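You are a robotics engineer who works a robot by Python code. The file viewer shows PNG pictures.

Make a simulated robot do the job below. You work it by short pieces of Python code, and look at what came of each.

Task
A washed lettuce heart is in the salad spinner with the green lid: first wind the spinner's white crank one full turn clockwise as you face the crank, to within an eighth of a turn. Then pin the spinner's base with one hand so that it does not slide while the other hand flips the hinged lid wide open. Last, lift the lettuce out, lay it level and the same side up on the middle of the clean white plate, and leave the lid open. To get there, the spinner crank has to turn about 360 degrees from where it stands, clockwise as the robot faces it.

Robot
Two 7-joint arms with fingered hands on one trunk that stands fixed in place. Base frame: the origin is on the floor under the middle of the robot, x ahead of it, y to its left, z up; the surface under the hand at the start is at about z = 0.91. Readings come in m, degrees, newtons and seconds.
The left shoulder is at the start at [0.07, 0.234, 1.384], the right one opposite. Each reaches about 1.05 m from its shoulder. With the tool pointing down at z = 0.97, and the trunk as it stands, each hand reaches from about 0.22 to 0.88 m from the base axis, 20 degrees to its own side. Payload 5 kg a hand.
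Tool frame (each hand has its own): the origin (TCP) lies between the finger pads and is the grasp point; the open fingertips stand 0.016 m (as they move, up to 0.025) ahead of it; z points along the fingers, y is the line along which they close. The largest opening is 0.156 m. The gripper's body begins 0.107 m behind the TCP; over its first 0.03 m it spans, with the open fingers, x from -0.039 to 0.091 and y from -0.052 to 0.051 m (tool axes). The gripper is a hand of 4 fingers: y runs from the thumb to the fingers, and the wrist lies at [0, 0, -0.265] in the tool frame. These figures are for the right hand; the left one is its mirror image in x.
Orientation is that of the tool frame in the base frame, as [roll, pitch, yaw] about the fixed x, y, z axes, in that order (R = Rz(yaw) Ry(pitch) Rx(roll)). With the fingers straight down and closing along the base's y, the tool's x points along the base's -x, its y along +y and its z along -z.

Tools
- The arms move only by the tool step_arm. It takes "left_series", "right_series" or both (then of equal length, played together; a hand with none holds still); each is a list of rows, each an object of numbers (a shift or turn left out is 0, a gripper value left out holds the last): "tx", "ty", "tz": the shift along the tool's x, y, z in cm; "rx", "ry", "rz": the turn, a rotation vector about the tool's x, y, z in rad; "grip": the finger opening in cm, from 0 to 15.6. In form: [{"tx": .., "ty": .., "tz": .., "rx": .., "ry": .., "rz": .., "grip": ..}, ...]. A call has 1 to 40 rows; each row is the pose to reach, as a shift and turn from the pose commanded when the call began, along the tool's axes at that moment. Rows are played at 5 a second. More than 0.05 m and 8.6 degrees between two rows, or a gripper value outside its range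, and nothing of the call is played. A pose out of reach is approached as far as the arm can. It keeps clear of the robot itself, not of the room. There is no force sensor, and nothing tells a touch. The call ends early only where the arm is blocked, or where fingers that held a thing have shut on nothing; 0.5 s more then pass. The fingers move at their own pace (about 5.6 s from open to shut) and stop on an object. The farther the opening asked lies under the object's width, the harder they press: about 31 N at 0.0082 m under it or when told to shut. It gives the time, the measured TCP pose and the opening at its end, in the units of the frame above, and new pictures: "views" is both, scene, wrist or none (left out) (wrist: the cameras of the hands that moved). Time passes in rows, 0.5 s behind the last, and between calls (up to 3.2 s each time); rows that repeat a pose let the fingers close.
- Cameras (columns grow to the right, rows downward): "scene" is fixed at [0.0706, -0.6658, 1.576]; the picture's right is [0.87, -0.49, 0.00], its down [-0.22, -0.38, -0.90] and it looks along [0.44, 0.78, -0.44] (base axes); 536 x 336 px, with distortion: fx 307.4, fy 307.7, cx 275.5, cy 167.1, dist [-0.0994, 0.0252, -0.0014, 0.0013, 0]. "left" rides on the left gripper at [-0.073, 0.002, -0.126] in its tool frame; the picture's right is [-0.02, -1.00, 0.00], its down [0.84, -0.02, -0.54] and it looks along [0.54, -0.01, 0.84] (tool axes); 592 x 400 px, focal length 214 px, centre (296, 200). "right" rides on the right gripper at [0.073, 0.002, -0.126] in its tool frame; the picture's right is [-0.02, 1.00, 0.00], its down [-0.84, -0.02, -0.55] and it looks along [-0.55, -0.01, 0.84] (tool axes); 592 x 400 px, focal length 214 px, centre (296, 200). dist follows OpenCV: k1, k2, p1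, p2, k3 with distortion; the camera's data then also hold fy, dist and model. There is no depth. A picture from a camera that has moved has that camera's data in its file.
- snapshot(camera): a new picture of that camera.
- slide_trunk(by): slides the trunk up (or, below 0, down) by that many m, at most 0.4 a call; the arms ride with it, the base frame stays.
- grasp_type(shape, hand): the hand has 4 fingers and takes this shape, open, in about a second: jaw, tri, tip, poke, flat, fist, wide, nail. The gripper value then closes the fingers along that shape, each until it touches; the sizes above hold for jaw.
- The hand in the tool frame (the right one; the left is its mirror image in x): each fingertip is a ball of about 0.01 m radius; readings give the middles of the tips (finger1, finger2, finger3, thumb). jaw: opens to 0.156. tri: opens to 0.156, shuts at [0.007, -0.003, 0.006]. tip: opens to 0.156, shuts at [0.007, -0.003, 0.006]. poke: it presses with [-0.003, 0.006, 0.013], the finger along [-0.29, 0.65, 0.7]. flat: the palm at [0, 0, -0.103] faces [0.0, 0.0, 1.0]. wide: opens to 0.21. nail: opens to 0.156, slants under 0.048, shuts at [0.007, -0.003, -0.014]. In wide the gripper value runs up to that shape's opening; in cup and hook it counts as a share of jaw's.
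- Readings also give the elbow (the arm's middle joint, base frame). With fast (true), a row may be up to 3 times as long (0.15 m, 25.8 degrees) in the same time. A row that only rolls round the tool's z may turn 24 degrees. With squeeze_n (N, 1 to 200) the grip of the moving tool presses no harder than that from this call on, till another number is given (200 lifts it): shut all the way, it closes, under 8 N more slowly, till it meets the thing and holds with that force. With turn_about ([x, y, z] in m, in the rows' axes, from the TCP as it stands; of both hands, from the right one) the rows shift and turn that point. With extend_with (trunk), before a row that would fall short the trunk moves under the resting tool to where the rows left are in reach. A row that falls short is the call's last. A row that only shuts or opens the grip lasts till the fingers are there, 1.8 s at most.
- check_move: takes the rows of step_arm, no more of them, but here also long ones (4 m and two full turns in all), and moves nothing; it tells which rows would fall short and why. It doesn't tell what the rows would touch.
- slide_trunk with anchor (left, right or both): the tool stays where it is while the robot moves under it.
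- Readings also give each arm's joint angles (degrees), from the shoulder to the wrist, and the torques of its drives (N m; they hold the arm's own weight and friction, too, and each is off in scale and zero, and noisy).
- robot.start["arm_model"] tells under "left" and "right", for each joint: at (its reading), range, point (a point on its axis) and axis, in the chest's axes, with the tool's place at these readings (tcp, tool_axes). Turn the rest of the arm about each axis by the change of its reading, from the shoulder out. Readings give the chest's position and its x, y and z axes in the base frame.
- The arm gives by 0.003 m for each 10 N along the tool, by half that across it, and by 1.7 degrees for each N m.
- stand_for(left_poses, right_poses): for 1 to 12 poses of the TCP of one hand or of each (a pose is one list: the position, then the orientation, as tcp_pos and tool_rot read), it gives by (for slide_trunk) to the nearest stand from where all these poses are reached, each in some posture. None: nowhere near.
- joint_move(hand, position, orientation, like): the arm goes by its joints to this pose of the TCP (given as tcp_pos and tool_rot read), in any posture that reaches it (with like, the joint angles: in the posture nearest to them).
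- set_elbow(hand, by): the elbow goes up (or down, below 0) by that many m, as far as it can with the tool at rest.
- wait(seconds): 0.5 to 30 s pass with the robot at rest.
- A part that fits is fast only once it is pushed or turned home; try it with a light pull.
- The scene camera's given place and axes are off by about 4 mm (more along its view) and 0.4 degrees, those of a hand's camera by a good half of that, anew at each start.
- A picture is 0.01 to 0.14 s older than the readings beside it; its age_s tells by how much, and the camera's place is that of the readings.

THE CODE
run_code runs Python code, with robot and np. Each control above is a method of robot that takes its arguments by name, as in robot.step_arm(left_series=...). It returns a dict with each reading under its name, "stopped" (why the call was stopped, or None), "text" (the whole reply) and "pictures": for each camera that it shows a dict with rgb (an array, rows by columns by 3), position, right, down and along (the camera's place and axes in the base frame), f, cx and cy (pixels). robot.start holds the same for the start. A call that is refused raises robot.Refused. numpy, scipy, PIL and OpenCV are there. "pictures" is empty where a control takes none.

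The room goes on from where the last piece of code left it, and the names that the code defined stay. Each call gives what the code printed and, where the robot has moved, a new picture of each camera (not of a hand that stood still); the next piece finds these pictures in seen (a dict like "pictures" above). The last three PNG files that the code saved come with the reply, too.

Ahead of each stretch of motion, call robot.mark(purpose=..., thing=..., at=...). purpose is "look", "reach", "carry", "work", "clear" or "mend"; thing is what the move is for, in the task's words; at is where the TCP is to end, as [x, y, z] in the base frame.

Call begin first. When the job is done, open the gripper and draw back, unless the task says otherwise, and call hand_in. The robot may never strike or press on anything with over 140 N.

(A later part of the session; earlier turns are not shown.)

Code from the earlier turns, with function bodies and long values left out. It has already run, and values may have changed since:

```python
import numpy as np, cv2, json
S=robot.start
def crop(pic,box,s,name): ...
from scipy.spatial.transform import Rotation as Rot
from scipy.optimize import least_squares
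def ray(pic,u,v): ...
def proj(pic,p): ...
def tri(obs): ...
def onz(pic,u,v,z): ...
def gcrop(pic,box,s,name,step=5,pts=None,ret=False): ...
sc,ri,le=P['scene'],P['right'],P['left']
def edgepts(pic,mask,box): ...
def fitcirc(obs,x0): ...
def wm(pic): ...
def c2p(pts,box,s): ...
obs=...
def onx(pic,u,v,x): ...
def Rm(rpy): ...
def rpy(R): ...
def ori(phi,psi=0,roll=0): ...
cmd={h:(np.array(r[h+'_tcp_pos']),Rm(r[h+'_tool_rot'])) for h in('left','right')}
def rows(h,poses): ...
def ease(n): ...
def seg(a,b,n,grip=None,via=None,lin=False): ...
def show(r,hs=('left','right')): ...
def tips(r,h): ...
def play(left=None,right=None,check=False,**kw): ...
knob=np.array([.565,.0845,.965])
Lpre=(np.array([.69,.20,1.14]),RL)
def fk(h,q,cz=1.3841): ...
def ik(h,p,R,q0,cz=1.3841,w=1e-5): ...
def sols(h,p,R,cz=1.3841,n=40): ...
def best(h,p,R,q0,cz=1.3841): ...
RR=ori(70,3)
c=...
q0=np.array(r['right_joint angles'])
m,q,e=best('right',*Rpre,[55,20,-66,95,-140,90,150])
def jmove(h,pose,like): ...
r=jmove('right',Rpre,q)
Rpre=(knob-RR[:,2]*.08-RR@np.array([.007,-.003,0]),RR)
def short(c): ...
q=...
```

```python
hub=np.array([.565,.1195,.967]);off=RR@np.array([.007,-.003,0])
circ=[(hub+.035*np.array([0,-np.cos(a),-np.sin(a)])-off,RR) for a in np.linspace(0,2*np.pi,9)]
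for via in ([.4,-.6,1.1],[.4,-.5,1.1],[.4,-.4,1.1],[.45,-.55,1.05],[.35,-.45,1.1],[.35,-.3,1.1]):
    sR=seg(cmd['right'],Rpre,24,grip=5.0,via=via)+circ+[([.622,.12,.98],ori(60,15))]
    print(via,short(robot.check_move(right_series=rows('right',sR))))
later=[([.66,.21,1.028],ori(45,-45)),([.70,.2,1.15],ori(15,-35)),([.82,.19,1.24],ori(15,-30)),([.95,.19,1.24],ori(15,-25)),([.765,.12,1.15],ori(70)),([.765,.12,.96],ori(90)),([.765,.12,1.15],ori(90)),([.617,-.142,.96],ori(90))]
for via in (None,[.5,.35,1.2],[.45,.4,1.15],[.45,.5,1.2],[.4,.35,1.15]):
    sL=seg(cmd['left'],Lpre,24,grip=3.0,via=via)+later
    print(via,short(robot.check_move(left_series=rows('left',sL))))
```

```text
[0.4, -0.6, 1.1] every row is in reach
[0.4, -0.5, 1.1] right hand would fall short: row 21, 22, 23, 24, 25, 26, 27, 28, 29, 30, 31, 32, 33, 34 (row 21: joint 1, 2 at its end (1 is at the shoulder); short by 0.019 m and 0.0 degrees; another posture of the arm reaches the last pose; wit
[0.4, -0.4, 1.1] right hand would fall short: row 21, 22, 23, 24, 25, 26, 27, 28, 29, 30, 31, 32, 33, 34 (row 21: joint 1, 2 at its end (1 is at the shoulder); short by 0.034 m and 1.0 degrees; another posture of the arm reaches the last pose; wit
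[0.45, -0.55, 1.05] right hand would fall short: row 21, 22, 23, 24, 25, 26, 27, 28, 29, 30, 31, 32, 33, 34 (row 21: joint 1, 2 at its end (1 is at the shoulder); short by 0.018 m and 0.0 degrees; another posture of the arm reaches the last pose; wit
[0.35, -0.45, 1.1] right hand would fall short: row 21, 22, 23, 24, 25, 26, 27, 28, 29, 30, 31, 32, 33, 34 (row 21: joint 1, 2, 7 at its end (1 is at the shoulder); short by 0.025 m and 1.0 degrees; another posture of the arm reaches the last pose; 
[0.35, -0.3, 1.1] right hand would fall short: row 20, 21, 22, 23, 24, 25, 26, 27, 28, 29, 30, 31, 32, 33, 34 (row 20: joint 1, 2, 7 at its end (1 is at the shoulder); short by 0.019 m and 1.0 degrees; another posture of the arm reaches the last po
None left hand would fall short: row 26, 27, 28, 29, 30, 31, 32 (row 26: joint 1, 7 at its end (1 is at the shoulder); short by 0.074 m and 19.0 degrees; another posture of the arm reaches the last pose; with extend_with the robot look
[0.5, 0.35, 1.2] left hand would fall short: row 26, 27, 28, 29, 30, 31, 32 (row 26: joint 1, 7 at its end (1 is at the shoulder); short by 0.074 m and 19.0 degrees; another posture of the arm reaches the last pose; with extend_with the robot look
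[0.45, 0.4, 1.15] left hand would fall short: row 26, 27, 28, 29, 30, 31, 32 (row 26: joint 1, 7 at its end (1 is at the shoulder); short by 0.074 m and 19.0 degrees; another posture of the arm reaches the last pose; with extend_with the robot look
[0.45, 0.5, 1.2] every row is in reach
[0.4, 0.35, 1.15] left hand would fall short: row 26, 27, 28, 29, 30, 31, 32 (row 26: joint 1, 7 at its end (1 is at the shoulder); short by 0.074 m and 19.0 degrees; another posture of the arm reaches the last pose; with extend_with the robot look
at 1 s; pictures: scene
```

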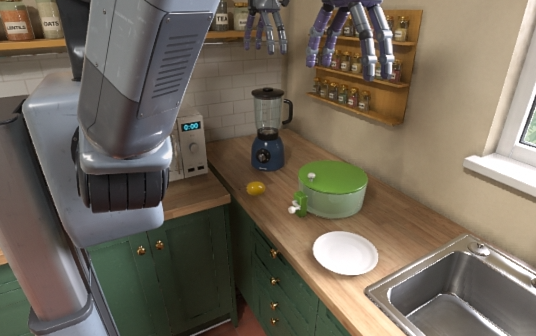

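```python
gcrop(le,(100,110,290,340),5,'a.png',step=10)
gcrop(sc,(150,20,310,200),6,'b.png',step=10)
```

```text
at 1 s; pictures: a.png, b.png
```

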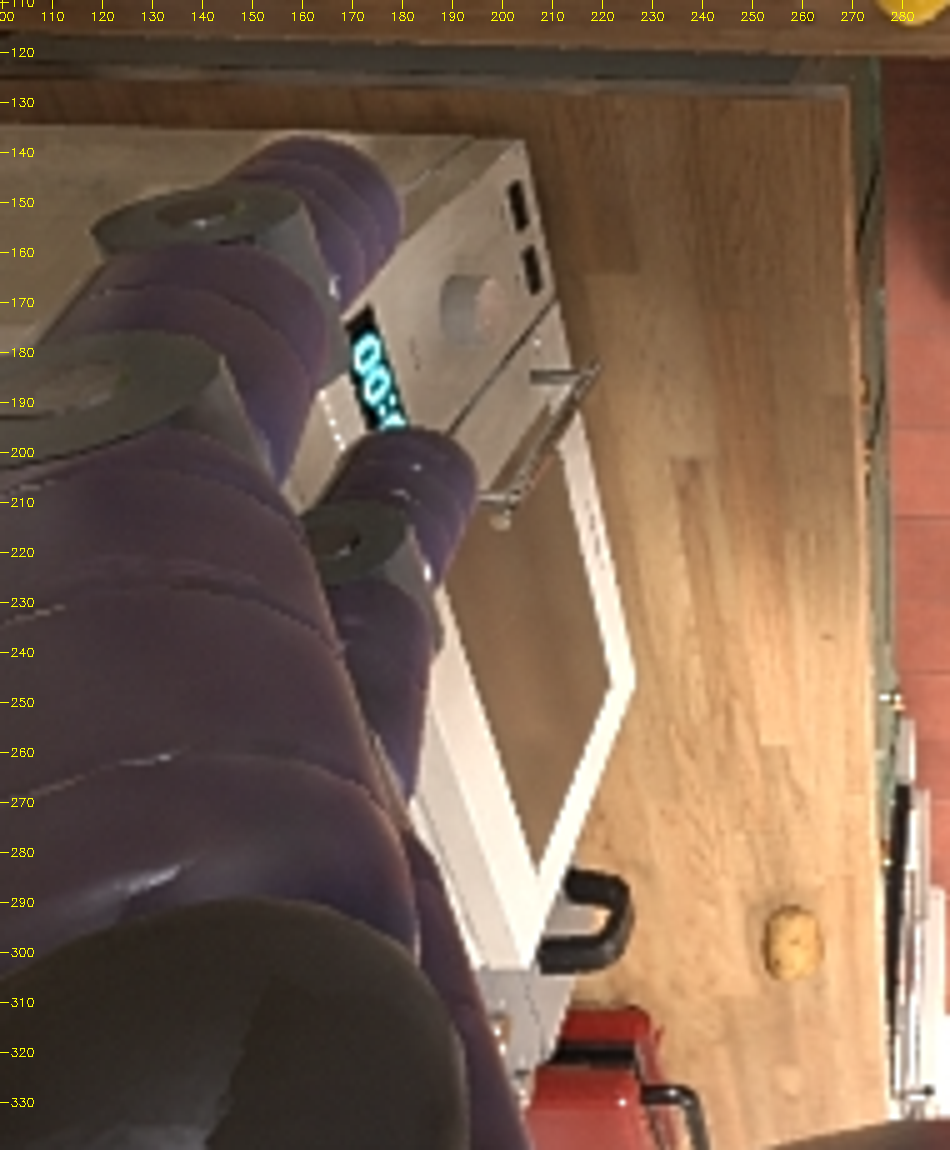

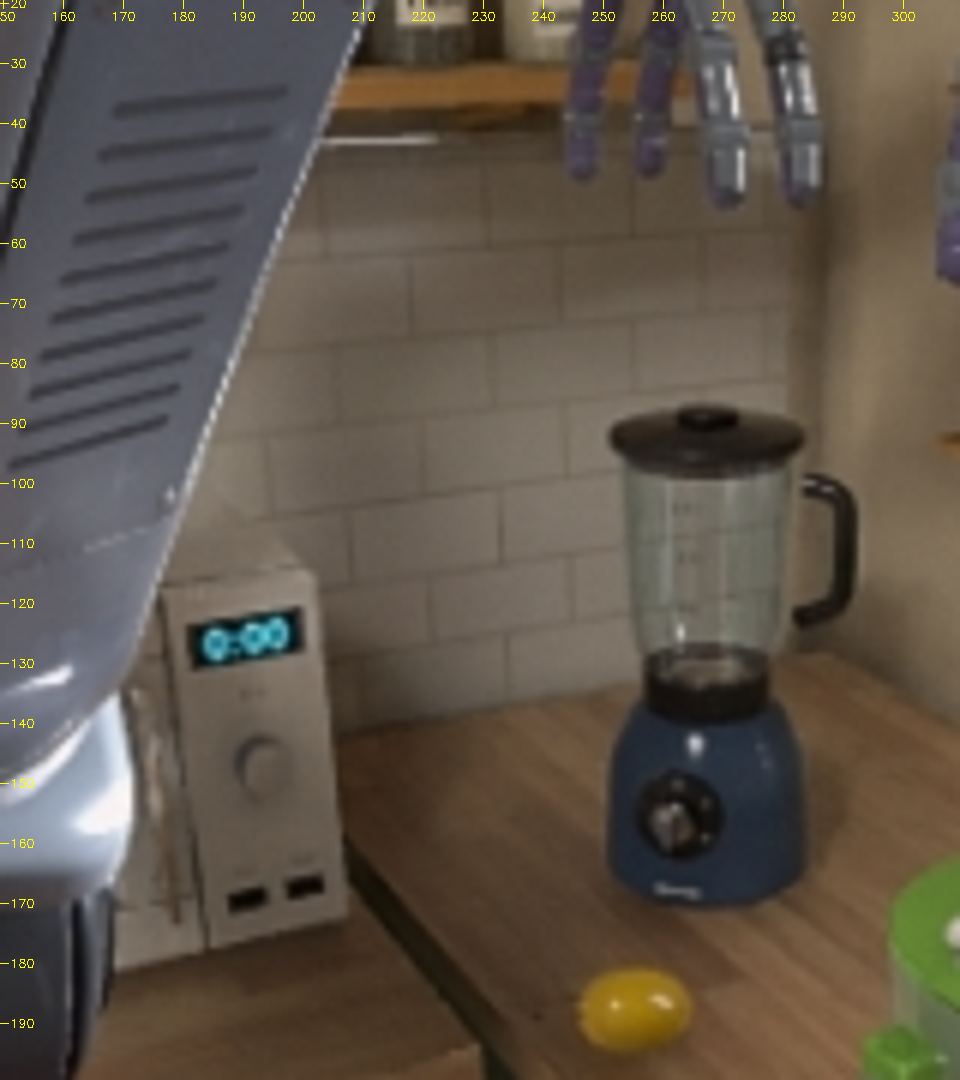

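```python
print('mw bottom corner',tri([(sc,207.5,172),(le,204.5,138)]))
print('mw top corner',tri([(sc,201.5,114.5),(le,158,178)]))
print('mw handle top',tri([(sc,171.5,135),(le,200,214)]))
sR=seg(cmd['right'],Rpre,24,grip=5.0,via=[.4,-.6,1.1])
print(max(np.linalg.norm(a[0]-b[0]) for a,b in zip([cmd['right']]+sR,sR)))
robot.mark(purpose='reach',thing="spinner's white crank",at=[float(x) for x in knob])
r=play(right=sR)
```

```text
mw bottom corner (array([0.4215, 0.5827, 0.9324]), [array([1. , 0.4]), array([-0.7,  1.4])])
mw top corner (array([0.4201, 0.5837, 1.2059]), [array([0.6, 0.5]), array([-0.7,  1.3])])
mw handle top (array([0.2795, 0.5474, 1.1492]), [array([1.2, 0.9]), array([-1.,  2.])])
0.04410035366521359
t 6.4 stopped None chest z 1.3836
left [0.5676, 0.2883, 1.4908] [180.0, 0.0, -179.9] w 0.1559 err mm [-0.4 -0.6  1. ]
  tips [[-0.0223, 0.0879, 0.0066], [0.0218, 0.0878, 0.0053], [0.022, -0.0883, 0.0062], [-0.0231, -0.088, 0.0063]]
  q [-17.9, 141.2, 31.1, 77.6, -43.2, 101.7, -74.7] tau [20.19, 8.42, 8.23, -9.86, 1.42, 0.08, 0.05] elbow [0.1822, 0.4421, 1.6441]
right [0.5439, 0.0863, 1.0415] [-179.9, 19.8, -177.0] w 0.0503 err mm [-0.2 -0.1 -1.1]
  tips [[0.0214, 0.0333, 0.0054], [-0.0222, 0.0336, 0.0062], [-0.022, -0.0341, 0.0061], [0.0217, -0.0348, 0.0059]]
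  q [50.9, 17.8, -60.4, 103.9, -143.4, 102.0, 151.3] tau [22.49, -3.81, 9.99, 6.39, 0.61, -0.28, -0.1] elbow [0.3475, -0.3138, 1.1803]
at 6 s; pictures: scene, right
```

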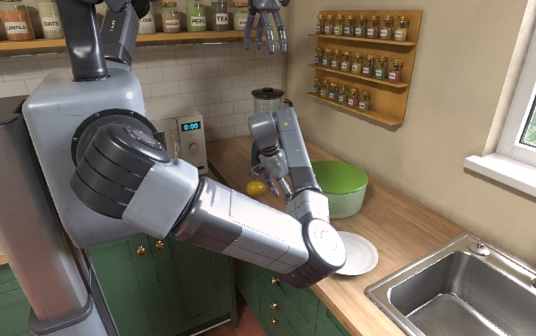

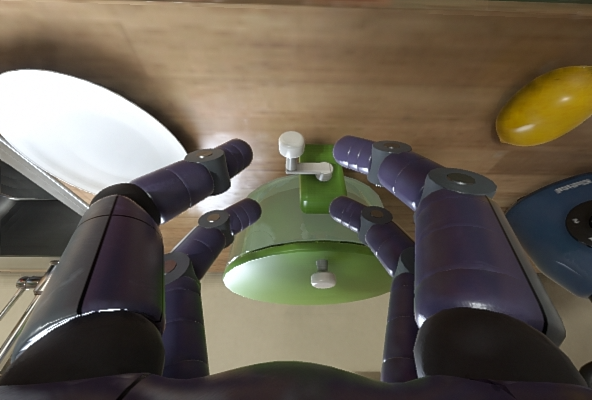

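```python
r1=seen['right'];s1=seen['scene']
print({a:b for a,b in r1.items() if a!='rgb'})
gcrop(r1,(268,122,358,222),11,'a.png',pts=[[.565,.0845,.965],[.595,.119,.967],[.595,.0845,.965],[.623,.12,.995]])
gcrop(r1,(212,210,402,312),7,'b.png',step=10,pts=[[.666,.12,1.06]]+[[.7655+.1312*np.cos(a),.1205+.1312*np.sin(a),1.04] for a in np.linspace(0,6.28,40)])
gcrop(s1,(230,95,350,225),8,'c.png',step=10,pts=tips(r,'right'))
```

```text
{'position': array([0.4352, 0.0819, 1.1345]), 'right': array([-0.028 ,  0.9996,  0.0035]), 'down': array([0.6029, 0.0142, 0.7977]), 'along': array([ 0.7974,  0.0245, -0.6031]), 'f': 214.5, 'cx': 296.0, 'cy': 200.0, 'age_s': 0.036}
at 6 s; pictures: a.png, b.png, c.png
```

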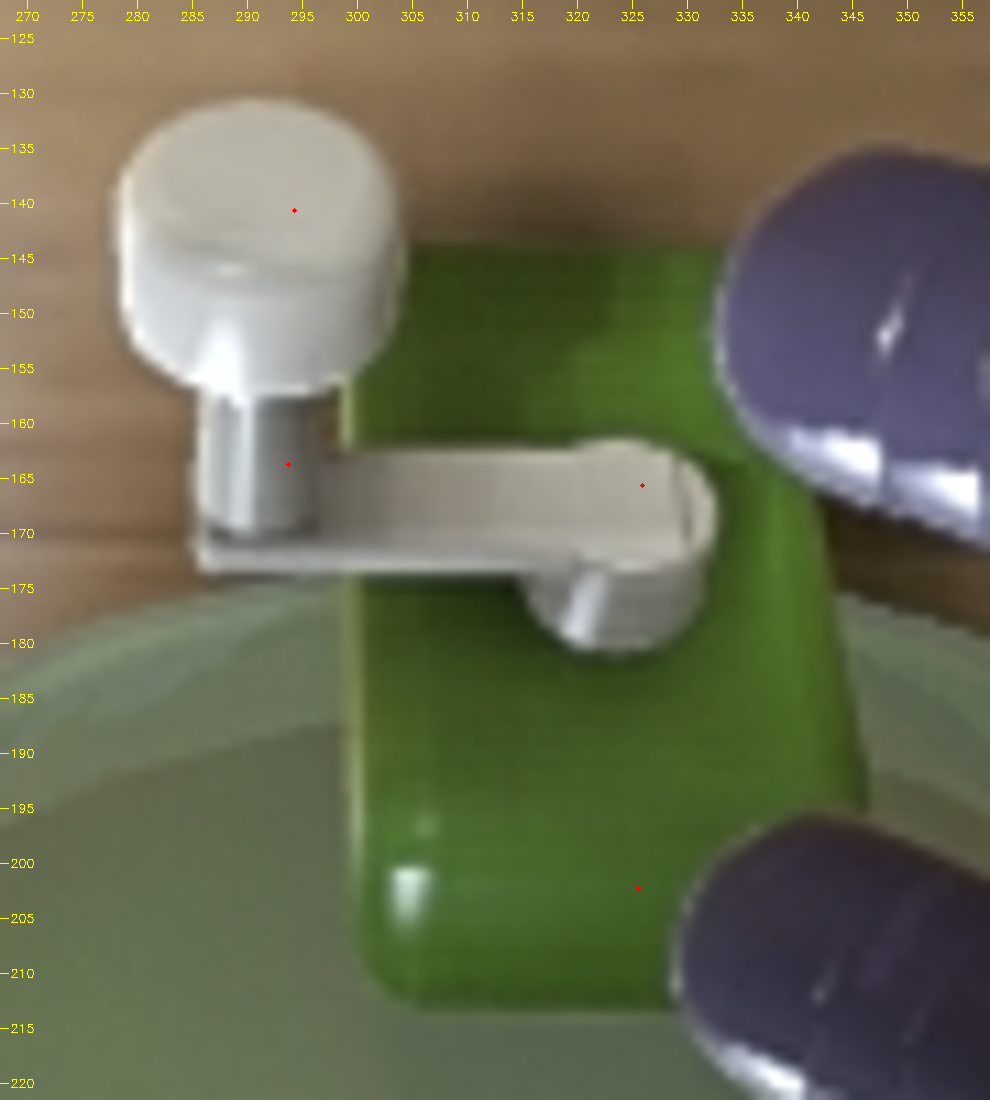

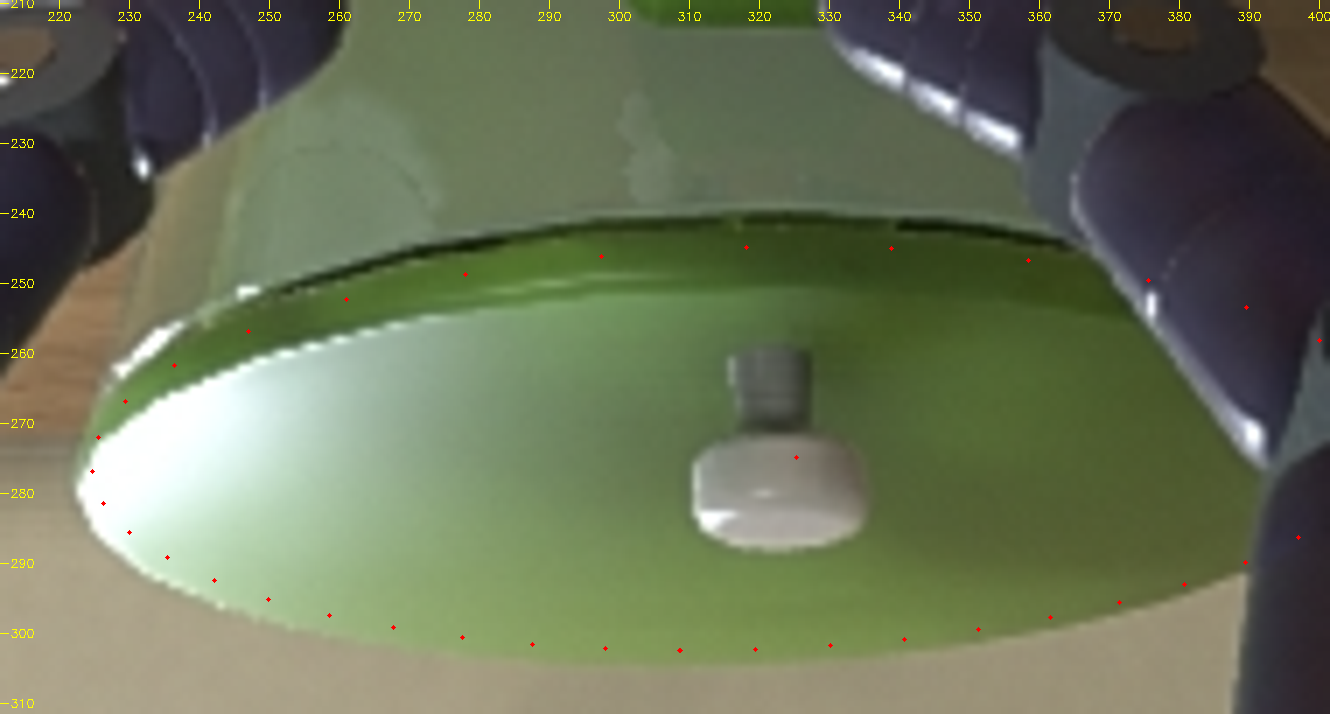

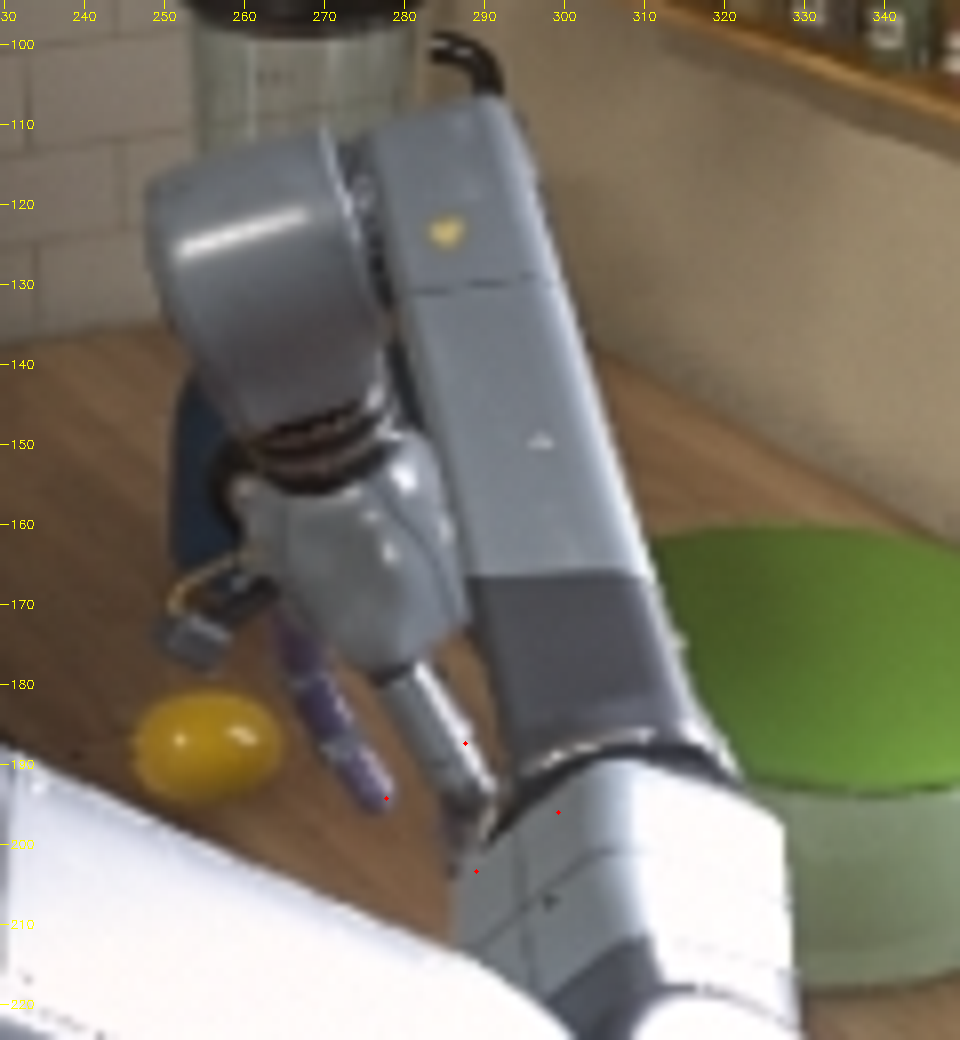

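```python
def ballpts(pic,c,rad=.01,n=24):
    d=c-np.array(pic['position']);L=np.linalg.norm(d);d/=L
    a=np.cross(d,[0,1,0.1]);a/=np.linalg.norm(a);b=np.cross(d,a)
    k=rad*L/np.sqrt(L*L-rad*rad)
    return [c+k*(np.cos(t)*a+np.sin(t)*b) for t in np.linspace(0,2*np.pi,n,endpoint=False)]
gcrop(r1,(205,125,400,240),7,'a.png',step=10,pts=sum([ballpts(r1,c) for c in tips(r,'right')],[]))
gcrop(le,(120,125,480,240),4,'b.png',step=10,pts=sum([ballpts(le,c) for c in tips(S,'left')],[]))
gcrop(ri,(120,125,480,240),4,'c.png',step=10,pts=sum([ballpts(ri,c) for c in tips(S,'right')],[]))
```

```text
at 6 s; pictures: a.png, b.png, c.png
```

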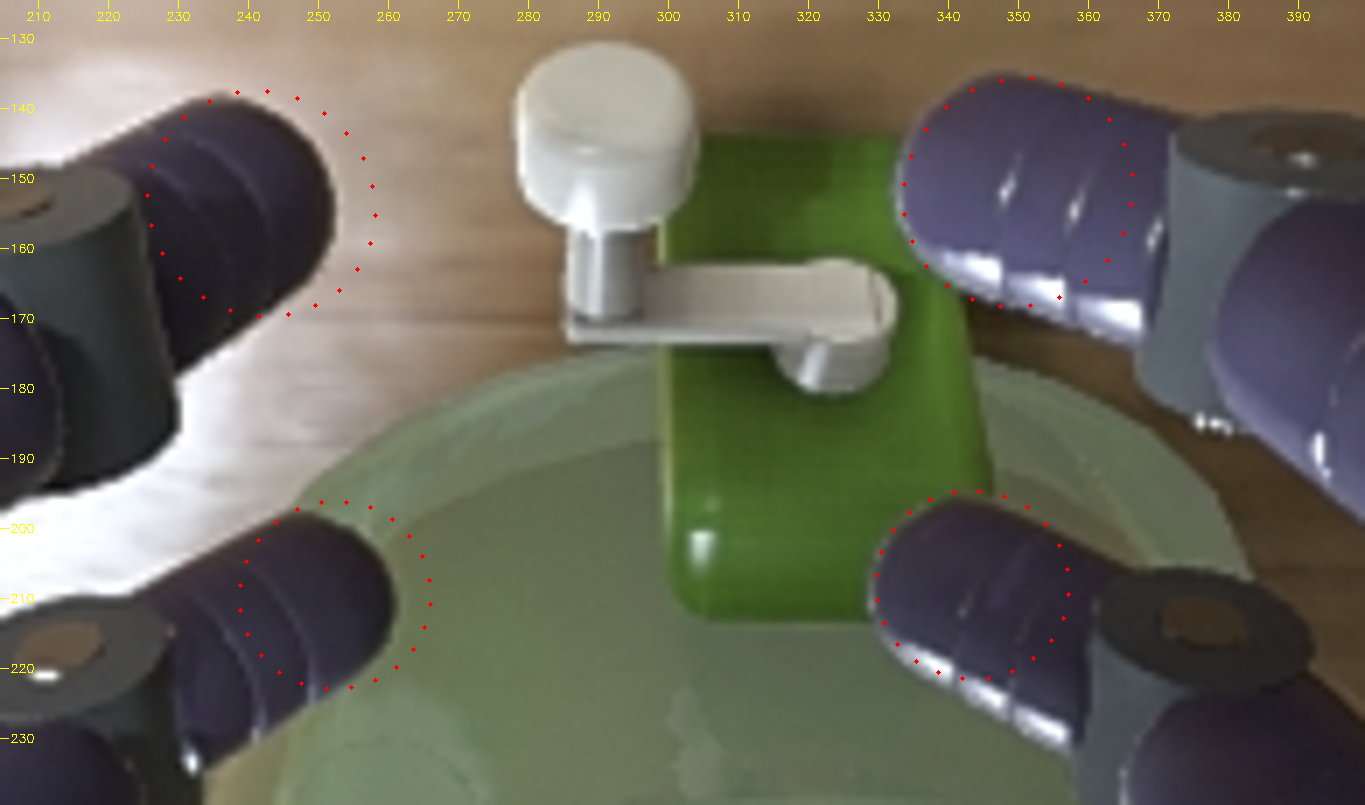

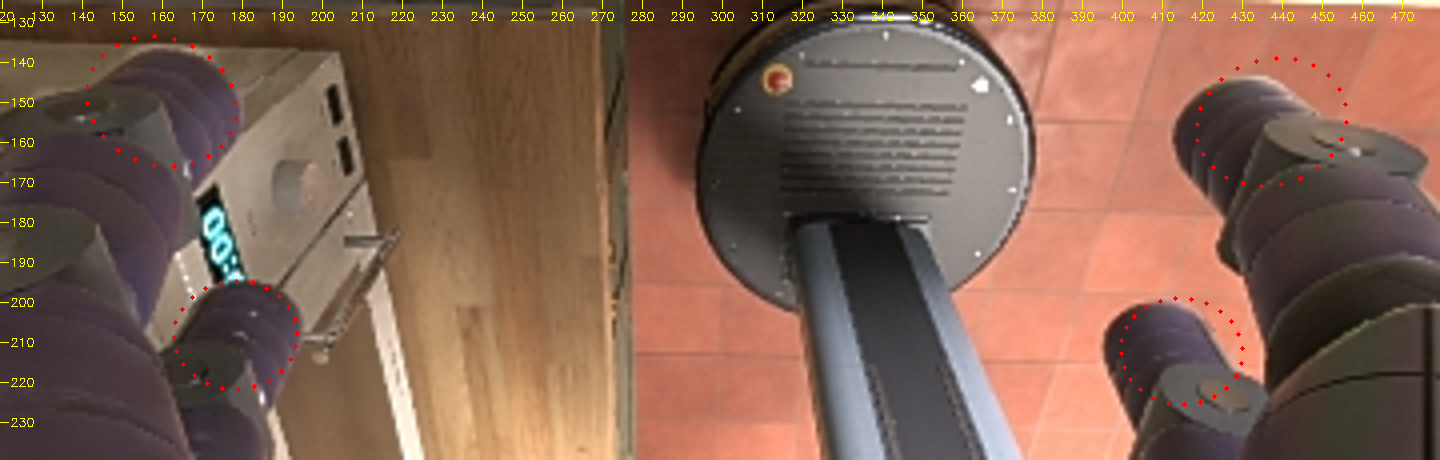

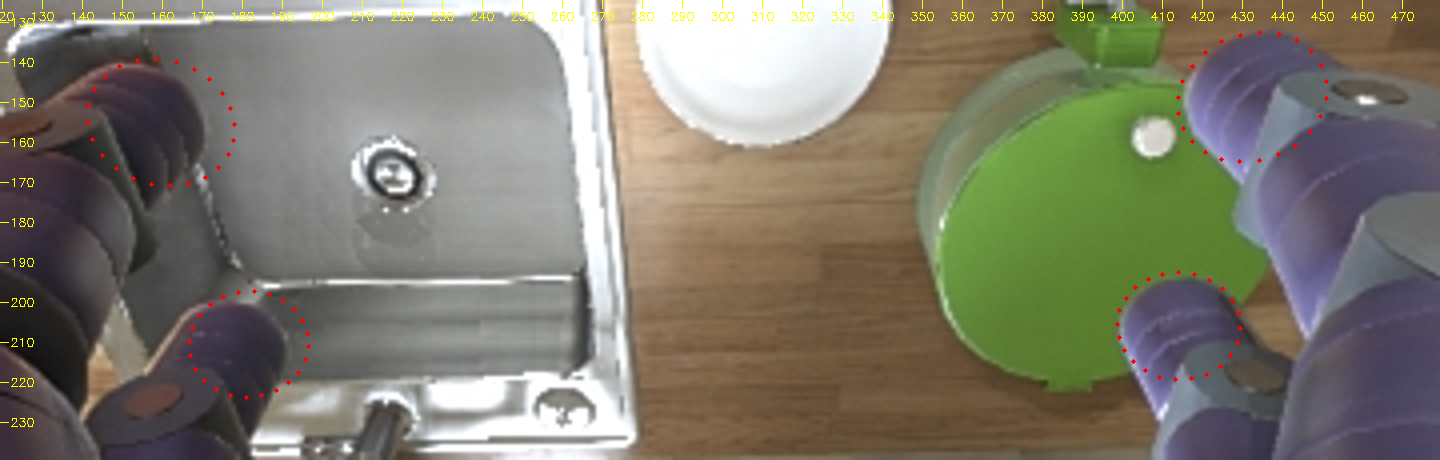

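```python
rR1=r
def corr(pic,x):
    A=np.stack([pic['right'],pic['down'],pic['along']],1);B=A@Rot.from_rotvec(x[3:]).as_matrix()
    q=dict(pic);q.update(position=np.array(pic['position'])+A@x[:3],right=B[:,0],down=B[:,1],along=B[:,2]);return q
F=dict(
 lidknob=[(0,sc,311,175),(1,ri,407.9,158.7),(2,le,378.2,48),(1,r1,322.9,279.6)],
 crankknob=[(0,sc,291.4,209.3),(1,ri,390,113.2),(2,le,371.3,95),(1,r1,291.1,144.2)],
 hub=[(0,sc,293.2,202),(1,ri,400.2,123.2),(2,le,361,83.2),(1,r1,324.1,167.5)],
 elbow=[(0,sc,298.5,207),(1,ri,387.8,123.4),(2,le,373.2,83.8),(1,r1,291,166.6)],
 boxtop=[(0,sc,299.7,194.3),(1,ri,401.7,136.3),(1,r1,323.5,205)],
 lemon=[(0,sc,255.3,187.7),(1,ri,473.5,100),(2,le,283,98)],
 mw=[(0,sc,207.5,172),(2,le,204.5,138)],
 bl=[(0,sc,262,157),(1,ri,521,143),(2,le,215,48)])
K=[(1,r1,c,uv) for c,uv in zip(tips(r,'right'),[(347.5,150.2),(341.5,208.2),(248.5,210),(237.5,153.3)])]
K+=[(1,ri,c,uv) for c,uv in zip(tips(S,'right'),[(432,148.5),(413,206.5),(177,212),(154,155.5)])]
K+=[(2,le,c,uv) for c,uv in zip(tips(S,'left'),[(163,151),(180.5,207.5),(409.5,212),(429.5,158)])]
K+=[(0,s1,tips(r,'right')[0],(276.3,193.2))]
def BA():
    names=list(F)
    x0=np.r_[np.zeros(18),np.concatenate([tri([o[1:] for o in F[n]])[0] for n in names])]
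    def res(x):
        C=x[:18].reshape(3,6);o=[C[0]/([.004,.004,.006]+[.007]*3),C[1]/([.0022]*3+[.004]*3),C[2]/([.0022]*3+[.004]*3)]
        for i,n in enumerate(names):
            for c,pic,u,v in F[n]:o.append((proj(corr(pic,C[c]),x[18+3*i:21+3*i])[0]-[u,v])/.5)
        for c,pic,p,uv in K:o.append((proj(corr(pic,C[c]),p)[0]-uv)/(2 if c else .7))
        return np.concatenate(o)
    s=least_squares(res,x0);cov=np.linalg.inv(s.jac.T@s.jac);sd=np.sqrt(np.diag(cov))
    print(s.x[:18].reshape(3,6),s.cost)
    for i,n in enumerate(names):print(n,s.x[18+3*i:21+3*i],sd[18+3*i:21+3*i])
    return s.x[:18].reshape(3,6),{n:s.x[18+3*i:21+3*i] for i,n in enumerate(names)}
C,PT=BA()
r1c=corr(r1,C[1]);scc=corr(sc,C[0]);ric=corr(ri,C[1]);lec=corr(le,C[2])
for z in (.905,.91,.915):
    print(z,'box foot',onz(r1c,315,143.7,z),'edge',onz(r1c,300,2,z),onz(ric,400,74.5,z),onz(lec,350,122.5,z),onz(scc,300,273,z))
print('hub rear top',onz(r1c,323.5,180.7,PT['hub'][2]+.009))
print('lid edge top/bottom',onx(r1c,322,250,.636),onx(r1c,322,240,.636),'box top rear',onx(r1c,322,213.3,.637))
print('stem foot',onx(r1c,322,258.7,PT['lidknob'][0]-.006),'head under',onx(r1c,322,271.3,PT['lidknob'][0]-.011),'head top',onx(r1c,322,288,PT['lidknob'][0]+.011))
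for n,w in(('lidknob',25.2),('crankknob',26.2)):print(n,w/214.5*(PT[n]-r1c['position'])@r1c['along'])
```

```text
[[ 0.0011  0.0001 -0.0003 -0.0028  0.0045 -0.0018]
 [ 0.002  -0.0006  0.0029 -0.0023 -0.0001  0.0041]
 [ 0.001  -0.0004 -0.0039 -0.0039  0.0017 -0.0029]] 14.416095697061275
lidknob [0.6678 0.1187 1.0634] [0.0014 0.0007 0.0009]
crankknob [0.567  0.0837 0.9689] [0.0014 0.0006 0.0017]
hub [0.595  0.1183 0.9708] [0.0015 0.0007 0.0015]
elbow [0.5951 0.0838 0.9697] [0.0015 0.0007 0.0015]
boxtop [0.6258 0.1196 0.9965] [0.002  0.0008 0.0015]
lemon [0.5462 0.3285 0.9402] [0.0016 0.0016 0.0027]
mw [0.4232 0.5805 0.9302] [0.0022 0.003  0.0044]
bl [0.6603 0.486  0.9886] [0.0018 0.0021 0.0029]
0.905 box foot [0.6163 0.1149 0.905 ] edge [0.4785 0.0897 0.905 ] [0.4758 0.1165 0.905 ] [0.4783 0.114  0.905 ] [ 0.4631 -0.1297  0.905 ]
0.91 box foot [0.6123 0.1142 0.91  ] edge [0.4776 0.0896 0.91  ] [0.4755 0.1144 0.91  ] [0.4795 0.1152 0.91  ] [ 0.4602 -0.1337  0.91  ]
0.915 box foot [0.6084 0.1135 0.915 ] edge [0.4766 0.0894 0.915 ] [0.4752 0.1123 0.915 ] [0.4806 0.1165 0.915 ] [ 0.4572 -0.1377  0.915 ]
hub rear top [0.6053 0.1184 0.9798]
lid edge top/bottom [0.636  0.1154 1.0443] [0.636  0.1163 1.0334] box top rear [0.637  0.119  1.0001]
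stem foot [0.6618 0.1187 1.043 ] head under [0.6568 0.1168 1.0584] head top [0.6788 0.1187 1.0691]
lidknob 0.026606049626745856
crankknob 0.024661901948832783
at 6 s; pictures: none, as the robot has not moved
```

```python
obs=[(ric,obs[1][1]),(lec,obs[2][1]),(r1c,[(322,250.2),(290,252.3),(260,258.5),(240,265.5),(226,275),(226,284),(240,294),(270,302),(310,304.6),(350,301),(380,294),(350,251.5)])]
print('lid',fitcirc(obs,[.765,.12,1.04,.13]))
for z in(1.035,1.044):print('hinge rear corners',onz(ric,270+668/6-.5,85+828/6-.5,z),onz(ric,270+738/6-.5,85+826/6-.5,z))
HG=np.array([.903,.1187,1.039]);LK=np.array([.668,.1187,1.0635])
def lidpt(p,a): return HG+Rot.from_euler('y',a,degrees=True).apply(np.array(p)-HG)
def at(p,R,o): return (np.array(p,float)-R@np.array(o),R)
oL=[.022,0,.006];oR=[-.022,0,.006]
for cz in(1.384,1.46,1.5):
    print(cz)
    for a,phi in((0,90),(0,75),(40,70),(78,66),(82,70),(84,71)):
        print('  ',a,phi,*best('left',*at(lidpt(LK,a),ori(phi),oL),[80,30,-90,60,-90,70,-70],cz))
    print('  let',*best('left',np.array([.765,.12,.95]),ori(90),[80,30,-90,60,-90,70,-70],cz))
    print('  R',*best('right',*at([.567,.153,.97],ori(86),oR),[55,20,-66,95,-140,90,150],cz))
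    print('  Rpin',*best('right',*at([.622,.119,1.005],ori(68,20),oR),[55,20,-66,95,-140,90,150],cz))
```

```text
lid (array([0.7669, 0.1193, 1.043 , 0.1293]), np.float64(0.002566846297474475))
hinge rear corners [0.9153 0.1003 1.035 ] [0.9151 0.1406 1.035 ]
hinge rear corners [0.9079 0.0959 1.044 ] [0.9076 0.1357 1.044 ]
1.384
   0 90 37 [  98.   33. -110.   72.  -79.   78.  -53.] [0.38 0.4  1.42]
   0 75 44 [  96.   41. -103.   88.  -97.   71.  -41.] [0.35 0.44 1.41]
   40 70 41 [ 110.   35. -106.   77.  -86.   74.  -49.] [0.36 0.41 1.48]
   78 66 34 [  98.   15.  -79.   36. -104.   81.  -70.] [0.41 0.29 1.44]
   82 70 3 [ 100.   -1.  -57.    5. -124.   83.  -84.] [0.41 0.2  1.46]
   84 71 -755925053677 [ 101.  -14.   91.   19. -270.   82.  -95.] [0.41 0.18 1.45]
  let 41 [  83.   19. -106.   43.  -81.   73.  -66.] [0.41 0.32 1.33]
  R 19 [  57.    6.  -69.   78. -129.   96.  153.] [ 0.37 -0.24  1.2 ]
  Rpin 34 [  64.   21.  -76.   92. -130.   80.  138.] [ 0.38 -0.33  1.24]
1.46
   0 90 41 [  89.   32. -106.   69.  -85.   74.  -53.] [0.39 0.39 1.45]
   0 75 47 [  86.   40. -100.   86. -104.   68.  -41.] [0.36 0.44 1.43]
   40 70 44 [ 101.   36. -103.   78.  -93.   71.  -47.] [0.37 0.42 1.51]
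   78 66 39 [  93.   18.  -81.   41. -105.   76.  -67.] [0.41 0.31 1.48]
   82 70 22 [  86.    5.  -40.   24. -142.   85.  -79.] [0.42 0.24 1.46]
   84 71 4 [  93.   -2.  -21.    7. -160.   80.  -85.] [0.42 0.21 1.51]
  let 34 [  59.   12.  -53.   36. -130.   81.  -73.] [0.38 0.28 1.3 ]
  R 23 [  49.    5.  -66.   74. -138.   92.  149.] [ 0.34 -0.23  1.24]
  Rpin 32 [  63.   20.  -83.   88. -132.   72.  140.] [ 0.38 -0.32  1.31]
1.5
   0 90 43 [  84.   31. -104.   67.  -88.   72.  -54.] [0.39 0.39 1.46]
   0 75 49 [  81.   39.  -98.   83. -107.   66.  -41.] [0.36 0.43 1.45]
   40 70 46 [  96.   36. -101.   78.  -97.   69.  -46.] [0.37 0.42 1.53]
   78 66 40 [  88.   18.  -77.   42. -110.   75.  -66.] [0.41 0.31 1.5 ]
   82 70 24 [  83.    6.  -43.   26. -140.   82.  -78.] [0.42 0.25 1.48]
   84 71 13 [  86.    1.  -31.   15. -151.   80.  -83.] [0.42 0.22 1.5 ]
  let 26 [  57.    7.  -46.   28. -138.   77.  -77.] [0.38 0.26 1.33]
  R 25 [  47.    4.  -67.   70. -139.   87.  147.] [ 0.34 -0.23  1.27]
  Rpin 31 [  62.   19.  -86.   84. -133.   67.  141.] [ 0.37 -0.32  1.34]
at 6 s; pictures: none, as the robot has not moved
```

```python
RL=ori(70,-55);Lrest=np.array([.745,.185,1.054])
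robot.mark(purpose='reach',thing="salad spinner (to steady it)",at=[float(x) for x in at(Lrest,RL,oL)[0]])
r=robot.slide_trunk(by=0.08,anchor='right');show(r)
cmd['left']=(cmd['left'][0]+[0,0,.08],cmd['left'][1])
Lpre=at(Lrest+[0,0,.05],RL,oL)
later=[at(Lrest,RL,oL),at(LK+[0,0,.04],ori(80),oL),at(LK,ori(80),oL)]+[at(lidpt(LK,a),ori(f),oL) for a,f in((20,75),(40,70),(60,68),(80,68))]+[([.82,.12,1.24],ori(30)),([.95,.12,1.24],ori(30)),([.765,.12,1.15],ori(70)),([.765,.12,.96],ori(90)),([.765,.12,1.15],ori(90))]
for via in ([.45,.5,1.2],[.5,.5,1.25],[.45,.55,1.3],[.45,.55,1.25],[.5,.45,1.15],[.45,.6,1.3],[.4,.55,1.25]):
    sL=seg(cmd['left'],Lpre,20,grip=5.0,via=via)+later
    print(via,short(robot.check_move(left_series=rows('left',sL))))
```

```text
t 8.3 stopped None chest z 1.4646
left [0.5678, 0.2904, 1.5693] [180.0, 0.0, -179.9] w 0.1559 err mm [-0.2  1.5 79.5]
  tips [[-0.0223, 0.0879, 0.0066], [0.0218, 0.0878, 0.0053], [0.022, -0.0883, 0.0062], [-0.0231, -0.088, 0.0063]]
  q [-17.9, 141.0, 31.1, 77.8, -43.3, 101.6, -74.7] tau [20.56, 9.33, 8.5, -10.05, 1.52, 0.18, -0.01] elbow [0.1833, 0.4403, 1.7262]
right [0.545, 0.0869, 1.0401] [-179.9, 19.9, -177.0] w 0.0503 err mm [ 0.9  0.5 -2.5]
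  tips [[0.0214, 0.0333, 0.0054], [-0.0222, 0.0336, 0.0062], [-0.022, -0.0341, 0.0061], [0.0217, -0.0348, 0.0059]]
  q [45.9, 19.1, -64.4, 100.4, -148.0, 93.7, 151.3] tau [23.05, -3.58, 10.12, 7.86, 0.63, -0.13, -0.07] elbow [0.3227, -0.3195, 1.2385]
[0.45, 0.5, 1.2] left hand would fall short: row 21, 22, 23, 24, 25, 26, 27, 28, 29, 30, 31, 32 (row 21: joint 1, 2 at its end (1 is at the shoulder); short by 0.049 m and 0.0 degrees; another posture of the arm reaches the last pose; with extend_
[0.5, 0.5, 1.25] left hand would fall short: row 21, 22, 23, 24, 25, 26, 27, 28, 29, 30, 31, 32 (row 21: joint 1, 2 at its end (1 is at the shoulder); short by 0.049 m and 0.0 degrees; another posture of the arm reaches the last pose; with extend_
[0.45, 0.55, 1.3] left hand would fall short: row 21, 22, 23, 24, 25, 26, 27, 28, 29, 30, 31, 32 (row 21: joint 1, 2 at its end (1 is at the shoulder); short by 0.049 m and 0.0 degrees; another posture of the arm reaches the last pose; with extend_
[0.45, 0.55, 1.25] left hand would fall short: row 21, 22, 23, 24, 25, 26, 27, 28, 29, 30, 31, 32 (row 21: joint 1, 2 at its end (1 is at the shoulder); short by 0.049 m and 0.0 degrees; another posture of the arm reaches the last pose; with extend_
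[0.5, 0.45, 1.15] left hand would fall short: row 21, 22, 23, 24, 25, 26, 27, 28, 29, 30, 31, 32 (row 21: joint 1, 2 at its end (1 is at the shoulder); short by 0.049 m and 0.0 degrees; another posture of the arm reaches the last pose; with extend_
[0.45, 0.6, 1.3] left hand would fall short: row 21, 22, 23, 24, 25, 26, 27, 28, 29, 30, 31, 32 (row 21: joint 1, 2 at its end (1 is at the shoulder); short by 0.049 m and 0.0 degrees; another posture of the arm reaches the last pose; with extend_
[0.4, 0.55, 1.25] left hand would fall short: row 21, 22, 23, 24, 25, 26, 27, 28, 29, 30, 31, 32 (row 21: joint 1, 2 at its end (1 is at the shoulder); short by 0.049 m and 0.0 degrees; another posture of the arm reaches the last pose; with extend_
at 8 s; pictures: scene, left
```

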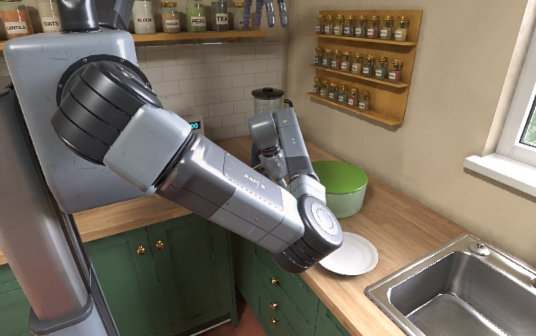

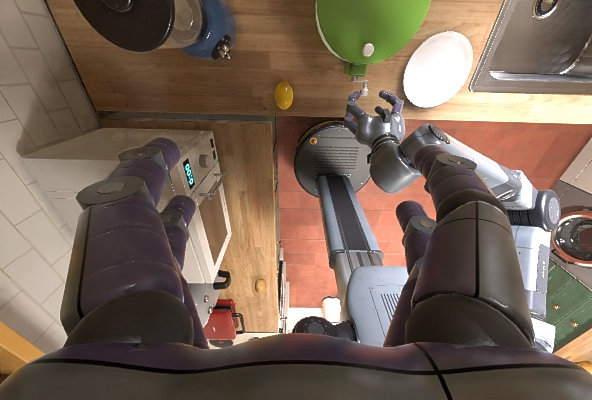

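```python
q0=np.array(r['left_joint angles'])
m,q,e=best('left',*Lpre,[80,40,-90,60,-90,70,-90]);print(m,q,e,Lpre[0])
for s in np.linspace(0,1,9):
    p,R,pts=fk('left',q0+(q-q0)*s,1.464);print('   ',np.round(p,2),np.round(R[:,2],2),np.round(pts[3],2))
def bez(p0,p1,p2,a0,a1,a2,n,grip=None):
    f=lambda A,B,C,s:(1-s)**2*np.array(A,float)+2*s*(1-s)*np.array(B,float)+s*s*np.array(C,float)
    return [(f(p0,p1,p2,s),ori(*f(a0,a1,a2,s)),grip) for s in ease(n)]
for n in (20,28):
  for via in ([.55,.35,1.25],[.5,.45,1.25],[.45,.5,1.15]):
    for a1 in ((60,-30),(40,-40),(40,0),(60,-70)):
        sL=bez(cmd['left'][0],via,Lpre[0],(90,0),a1,(70,-55),n,5.)+later
        print(n,via,a1,short(robot.check_move(left_series=rows('left',sL)))[:140])
```

```text
48 [  93.   45.  -99.   72.  -75.   67. -121.] [0.34 0.46 1.39] [0.7557 0.1697 1.1172]
    [0.57 0.29 1.57] [ 0.  0. -1.] [0.18 0.44 1.73]
    [0.56 0.44 1.57] [ 0.14 -0.09 -0.99] [0.12 0.5  1.69]
    [0.54 0.55 1.51] [ 0.24 -0.2  -0.95] [0.08 0.55 1.63]
    [0.54 0.6  1.42] [ 0.3  -0.31 -0.9 ] [0.07 0.58 1.55]
    [0.58 0.57 1.32] [ 0.3  -0.42 -0.86] [0.09 0.59 1.48]
    [0.63 0.49 1.24] [ 0.25 -0.5  -0.83] [0.15 0.58 1.43]
    [0.69 0.37 1.2 ] [ 0.19 -0.51 -0.84] [0.22 0.55 1.41]
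    [0.73 0.25 1.19] [ 0.15 -0.44 -0.88] [0.29 0.51 1.43]
    [0.75 0.16 1.2 ] [ 0.19 -0.29 -0.94] [0.34 0.46 1.47]
20 [0.55, 0.35, 1.25] (60, -30) left hand would fall short: row 21, 22, 23, 24, 25, 26, 27, 28, 29, 30, 31, 32 (row 21: joint 1, 2 at its end (1 is at the shoulder); short 
20 [0.55, 0.35, 1.25] (40, -40) left hand would fall short: row 21, 22, 23, 24, 25, 26, 27, 28, 29, 30, 31, 32 (row 21: joint 1, 2 at its end (1 is at the shoulder); short 
20 [0.55, 0.35, 1.25] (40, 0) left hand would fall short: row 21, 22, 23, 24, 25, 26, 27, 28, 29, 30, 31, 32 (row 21: joint 1, 2 at its end (1 is at the shoulder); short 
20 [0.55, 0.35, 1.25] (60, -70) left hand would fall short: row 21, 22, 23, 24, 25, 26, 27, 28, 29, 30, 31, 32 (row 21: joint 1, 2 at its end (1 is at the shoulder); short 
20 [0.5, 0.45, 1.25] (60, -30) left hand would fall short: row 21, 22, 23, 24, 25, 26, 27, 28, 29, 30, 31, 32 (row 21: joint 1, 2 at its end (1 is at the shoulder); short 
20 [0.5, 0.45, 1.25] (40, -40) every row is in reach
20 [0.5, 0.45, 1.25] (40, 0) every row is in reach
20 [0.5, 0.45, 1.25] (60, -70) left hand would fall short: row 21, 22, 23, 24, 25, 26, 27, 28, 29, 30, 31, 32 (row 21: joint 1, 2 at its end (1 is at the shoulder); short 
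20 [0.45, 0.5, 1.15] (60, -30) every row is in reach
20 [0.45, 0.5, 1.15] (40, -40) every row is in reach
20 [0.45, 0.5, 1.15] (40, 0) every row is in reach
20 [0.45, 0.5, 1.15] (60, -70) every row is in reach
28 [0.55, 0.35, 1.25] (60, -30) left hand would fall short: row 29, 30, 31, 32, 33, 34, 35, 36, 37, 38, 39, 40 (row 29: joint 1, 2 at its end (1 is at the shoulder); short 
28 [0.55, 0.35, 1.25] (40, -40) left hand would fall short: row 29, 30, 31, 32, 33, 34, 35, 36, 37, 38, 39, 40 (row 29: joint 1, 2 at its end (1 is at the shoulder); short 
28 [0.55, 0.35, 1.25] (40, 0) left hand would fall short: row 29, 30, 31, 32, 33, 34, 35, 36, 37, 38, 39, 40 (row 29: joint 1, 2 at its end (1 is at the shoulder); short 
28 [0.55, 0.35, 1.25] (60, -70) left hand would fall short: row 29, 30, 31, 32, 33, 34, 35, 36, 37, 38, 39, 40 (row 29: joint 1, 2 at its end (1 is at the shoulder); short 
28 [0.5, 0.45, 1.25] (60, -30) left hand would fall short: row 29, 30, 31, 32, 33, 34, 35, 36, 37, 38, 39, 40 (row 29: joint 1, 2 at its end (1 is at the shoulder); short 
28 [0.5, 0.45, 1.25] (40, -40) every row is in reach
28 [0.5, 0.45, 1.25] (40, 0) every row is in reach
28 [0.5, 0.45, 1.25] (60, -70) left hand would fall short: row 29, 30, 31, 32, 33, 34, 35, 36, 37, 38, 39, 40 (row 29: joint 1, 2 at its end (1 is at the shoulder); short 
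28 [0.45, 0.5, 1.15] (60, -30) every row is in reach
28 [0.45, 0.5, 1.15] (40, -40) every row is in reach
28 [0.45, 0.5, 1.15] (40, 0) every row is in reach
28 [0.45, 0.5, 1.15] (60, -70) every row is in reach
at 8 s; pictures: scene
```

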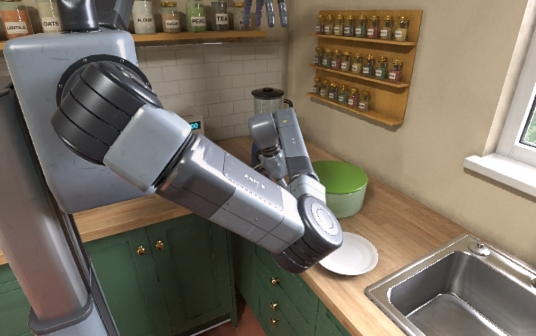

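```python
HUB=np.array([.5672,.1184,.970]);RC=.035
def kn(a): a=np.radians(a);return HUB+RC*np.array([0,-np.cos(a),-np.sin(a)])
RR=ori(86,0)
sL=bez(cmd['left'][0],[.5,.45,1.25],Lpre[0],(90,0),(40,-40),(70,-55),20,5.)
g=at(kn(0),RR,oR)
sR=seg(cmd['right'],g,20,grip=4.0,via=g[0]+[0,0,.04])
print(short(robot.check_move(left_series=rows('left',sL),right_series=rows('right',sR))))
print(max(np.linalg.norm(a[0]-b[0]) for a,b in zip([cmd['left']]+sL,sL)))
robot.mark(purpose='reach',thing="spinner's white crank",at=[float(x) for x in g[0]])
r=play(sL,sR)
```

```text
every row is in reach
0.033933202707296425
t 12.7 stopped None chest z 1.4645
left [0.7564, 0.1684, 1.1177] [-179.9, 19.6, 124.9] w 0.0498 err mm [ 0.7 -1.3  0.5]
  tips [[-0.0213, 0.0336, 0.0053], [0.0218, 0.0341, 0.0065], [0.0225, -0.0343, 0.0064], [-0.0219, -0.0339, 0.0057]]
  q [51.4, 34.1, -39.5, 70.5, -116.9, 85.0, -126.1] tau [29.07, 4.7, 9.88, 8.22, 1.63, -0.41, 0.07] elbow [0.324, 0.4098, 1.2933]
right [0.5457, 0.0835, 0.9725] [179.8, 4.1, -179.7] w 0.0409 err mm [ 0.9  0.1 -2. ]
  tips [[0.0224, 0.0301, 0.0055], [-0.022, 0.0306, 0.0067], [-0.0225, -0.0302, 0.0055], [0.0225, -0.0288, 0.0059]]
  q [43.8, 14.0, -61.4, 83.3, -139.3, 93.0, 144.8] tau [23.63, -4.87, 9.11, 9.2, 1.07, -0.2, -0.02] elbow [0.3239, -0.2896, 1.2238]
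at 13 s; pictures: scene, right, left
```

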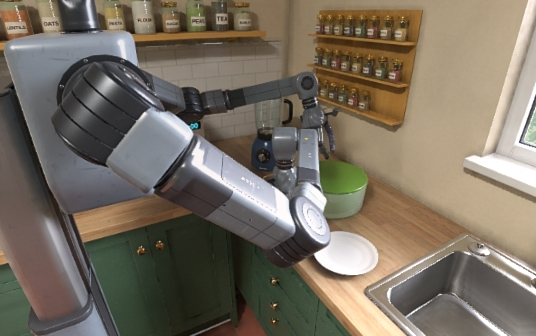

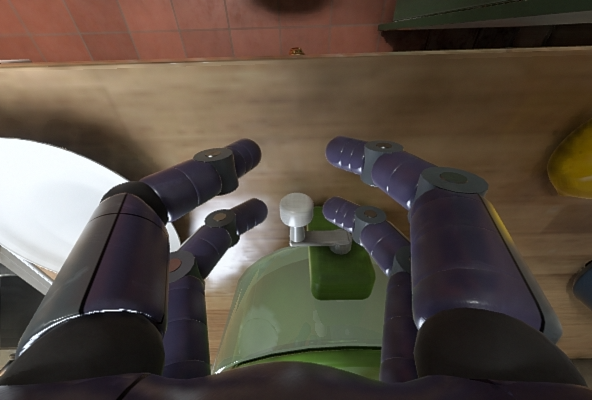

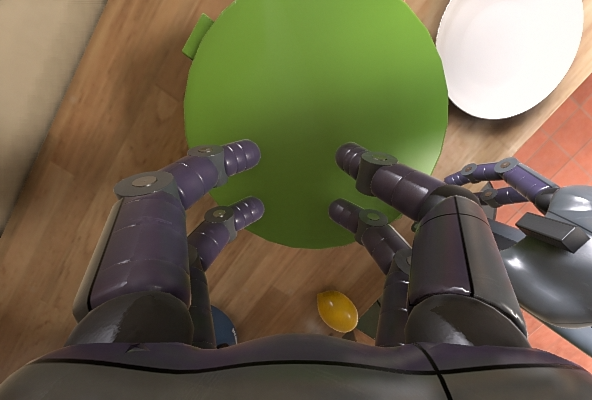

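```python
r2=seen['right'];l2=seen['left'];rR2=r
r2c=corr(r2,C[1]);l2c=corr(l2,C[2])
print(tips(r,'right'),tips(r,'left'))
def ring(c,rad,ax=2,n=30):
    i,j=[k for k in range(3) if k!=ax];o=[]
    for t in np.linspace(0,2*np.pi,n,endpoint=False):
        p=np.array(c,float);p[i]+=rad*np.cos(t);p[j]+=rad*np.sin(t);o.append(p)
    return o
gcrop(r2c,(240,185,380,305),8,'a.png',step=10,pts=ring(kn(0)-[.008,0,0],.012,0)+[PT['hub'],PT['elbow']]+sum([ballpts(r2c,c,.0093) for c in tips(r,'right')],[]))
gcrop(l2c,(170,0,470,260),4,'b.png',step=10,pts=ring([.7665,.119,1.044],.13,2,60))
gcrop(l2c,(175,5,235,65),14,'c.png',pts=[[.908,.098,1.04],[.908,.138,1.04]])
```

```text
[[0.5236 0.1135 0.9655]
 [0.568  0.1142 0.9675]
 [0.5687 0.0534 0.9685]
 [0.5238 0.0546 0.9649]] [[0.7965 0.1697 1.1198]
 [0.7739 0.2029 1.1042]
 [0.7173 0.1644 1.1042]
 [0.7415 0.1305 1.1197]]
at 13 s; pictures: a.png, b.png, c.png
```

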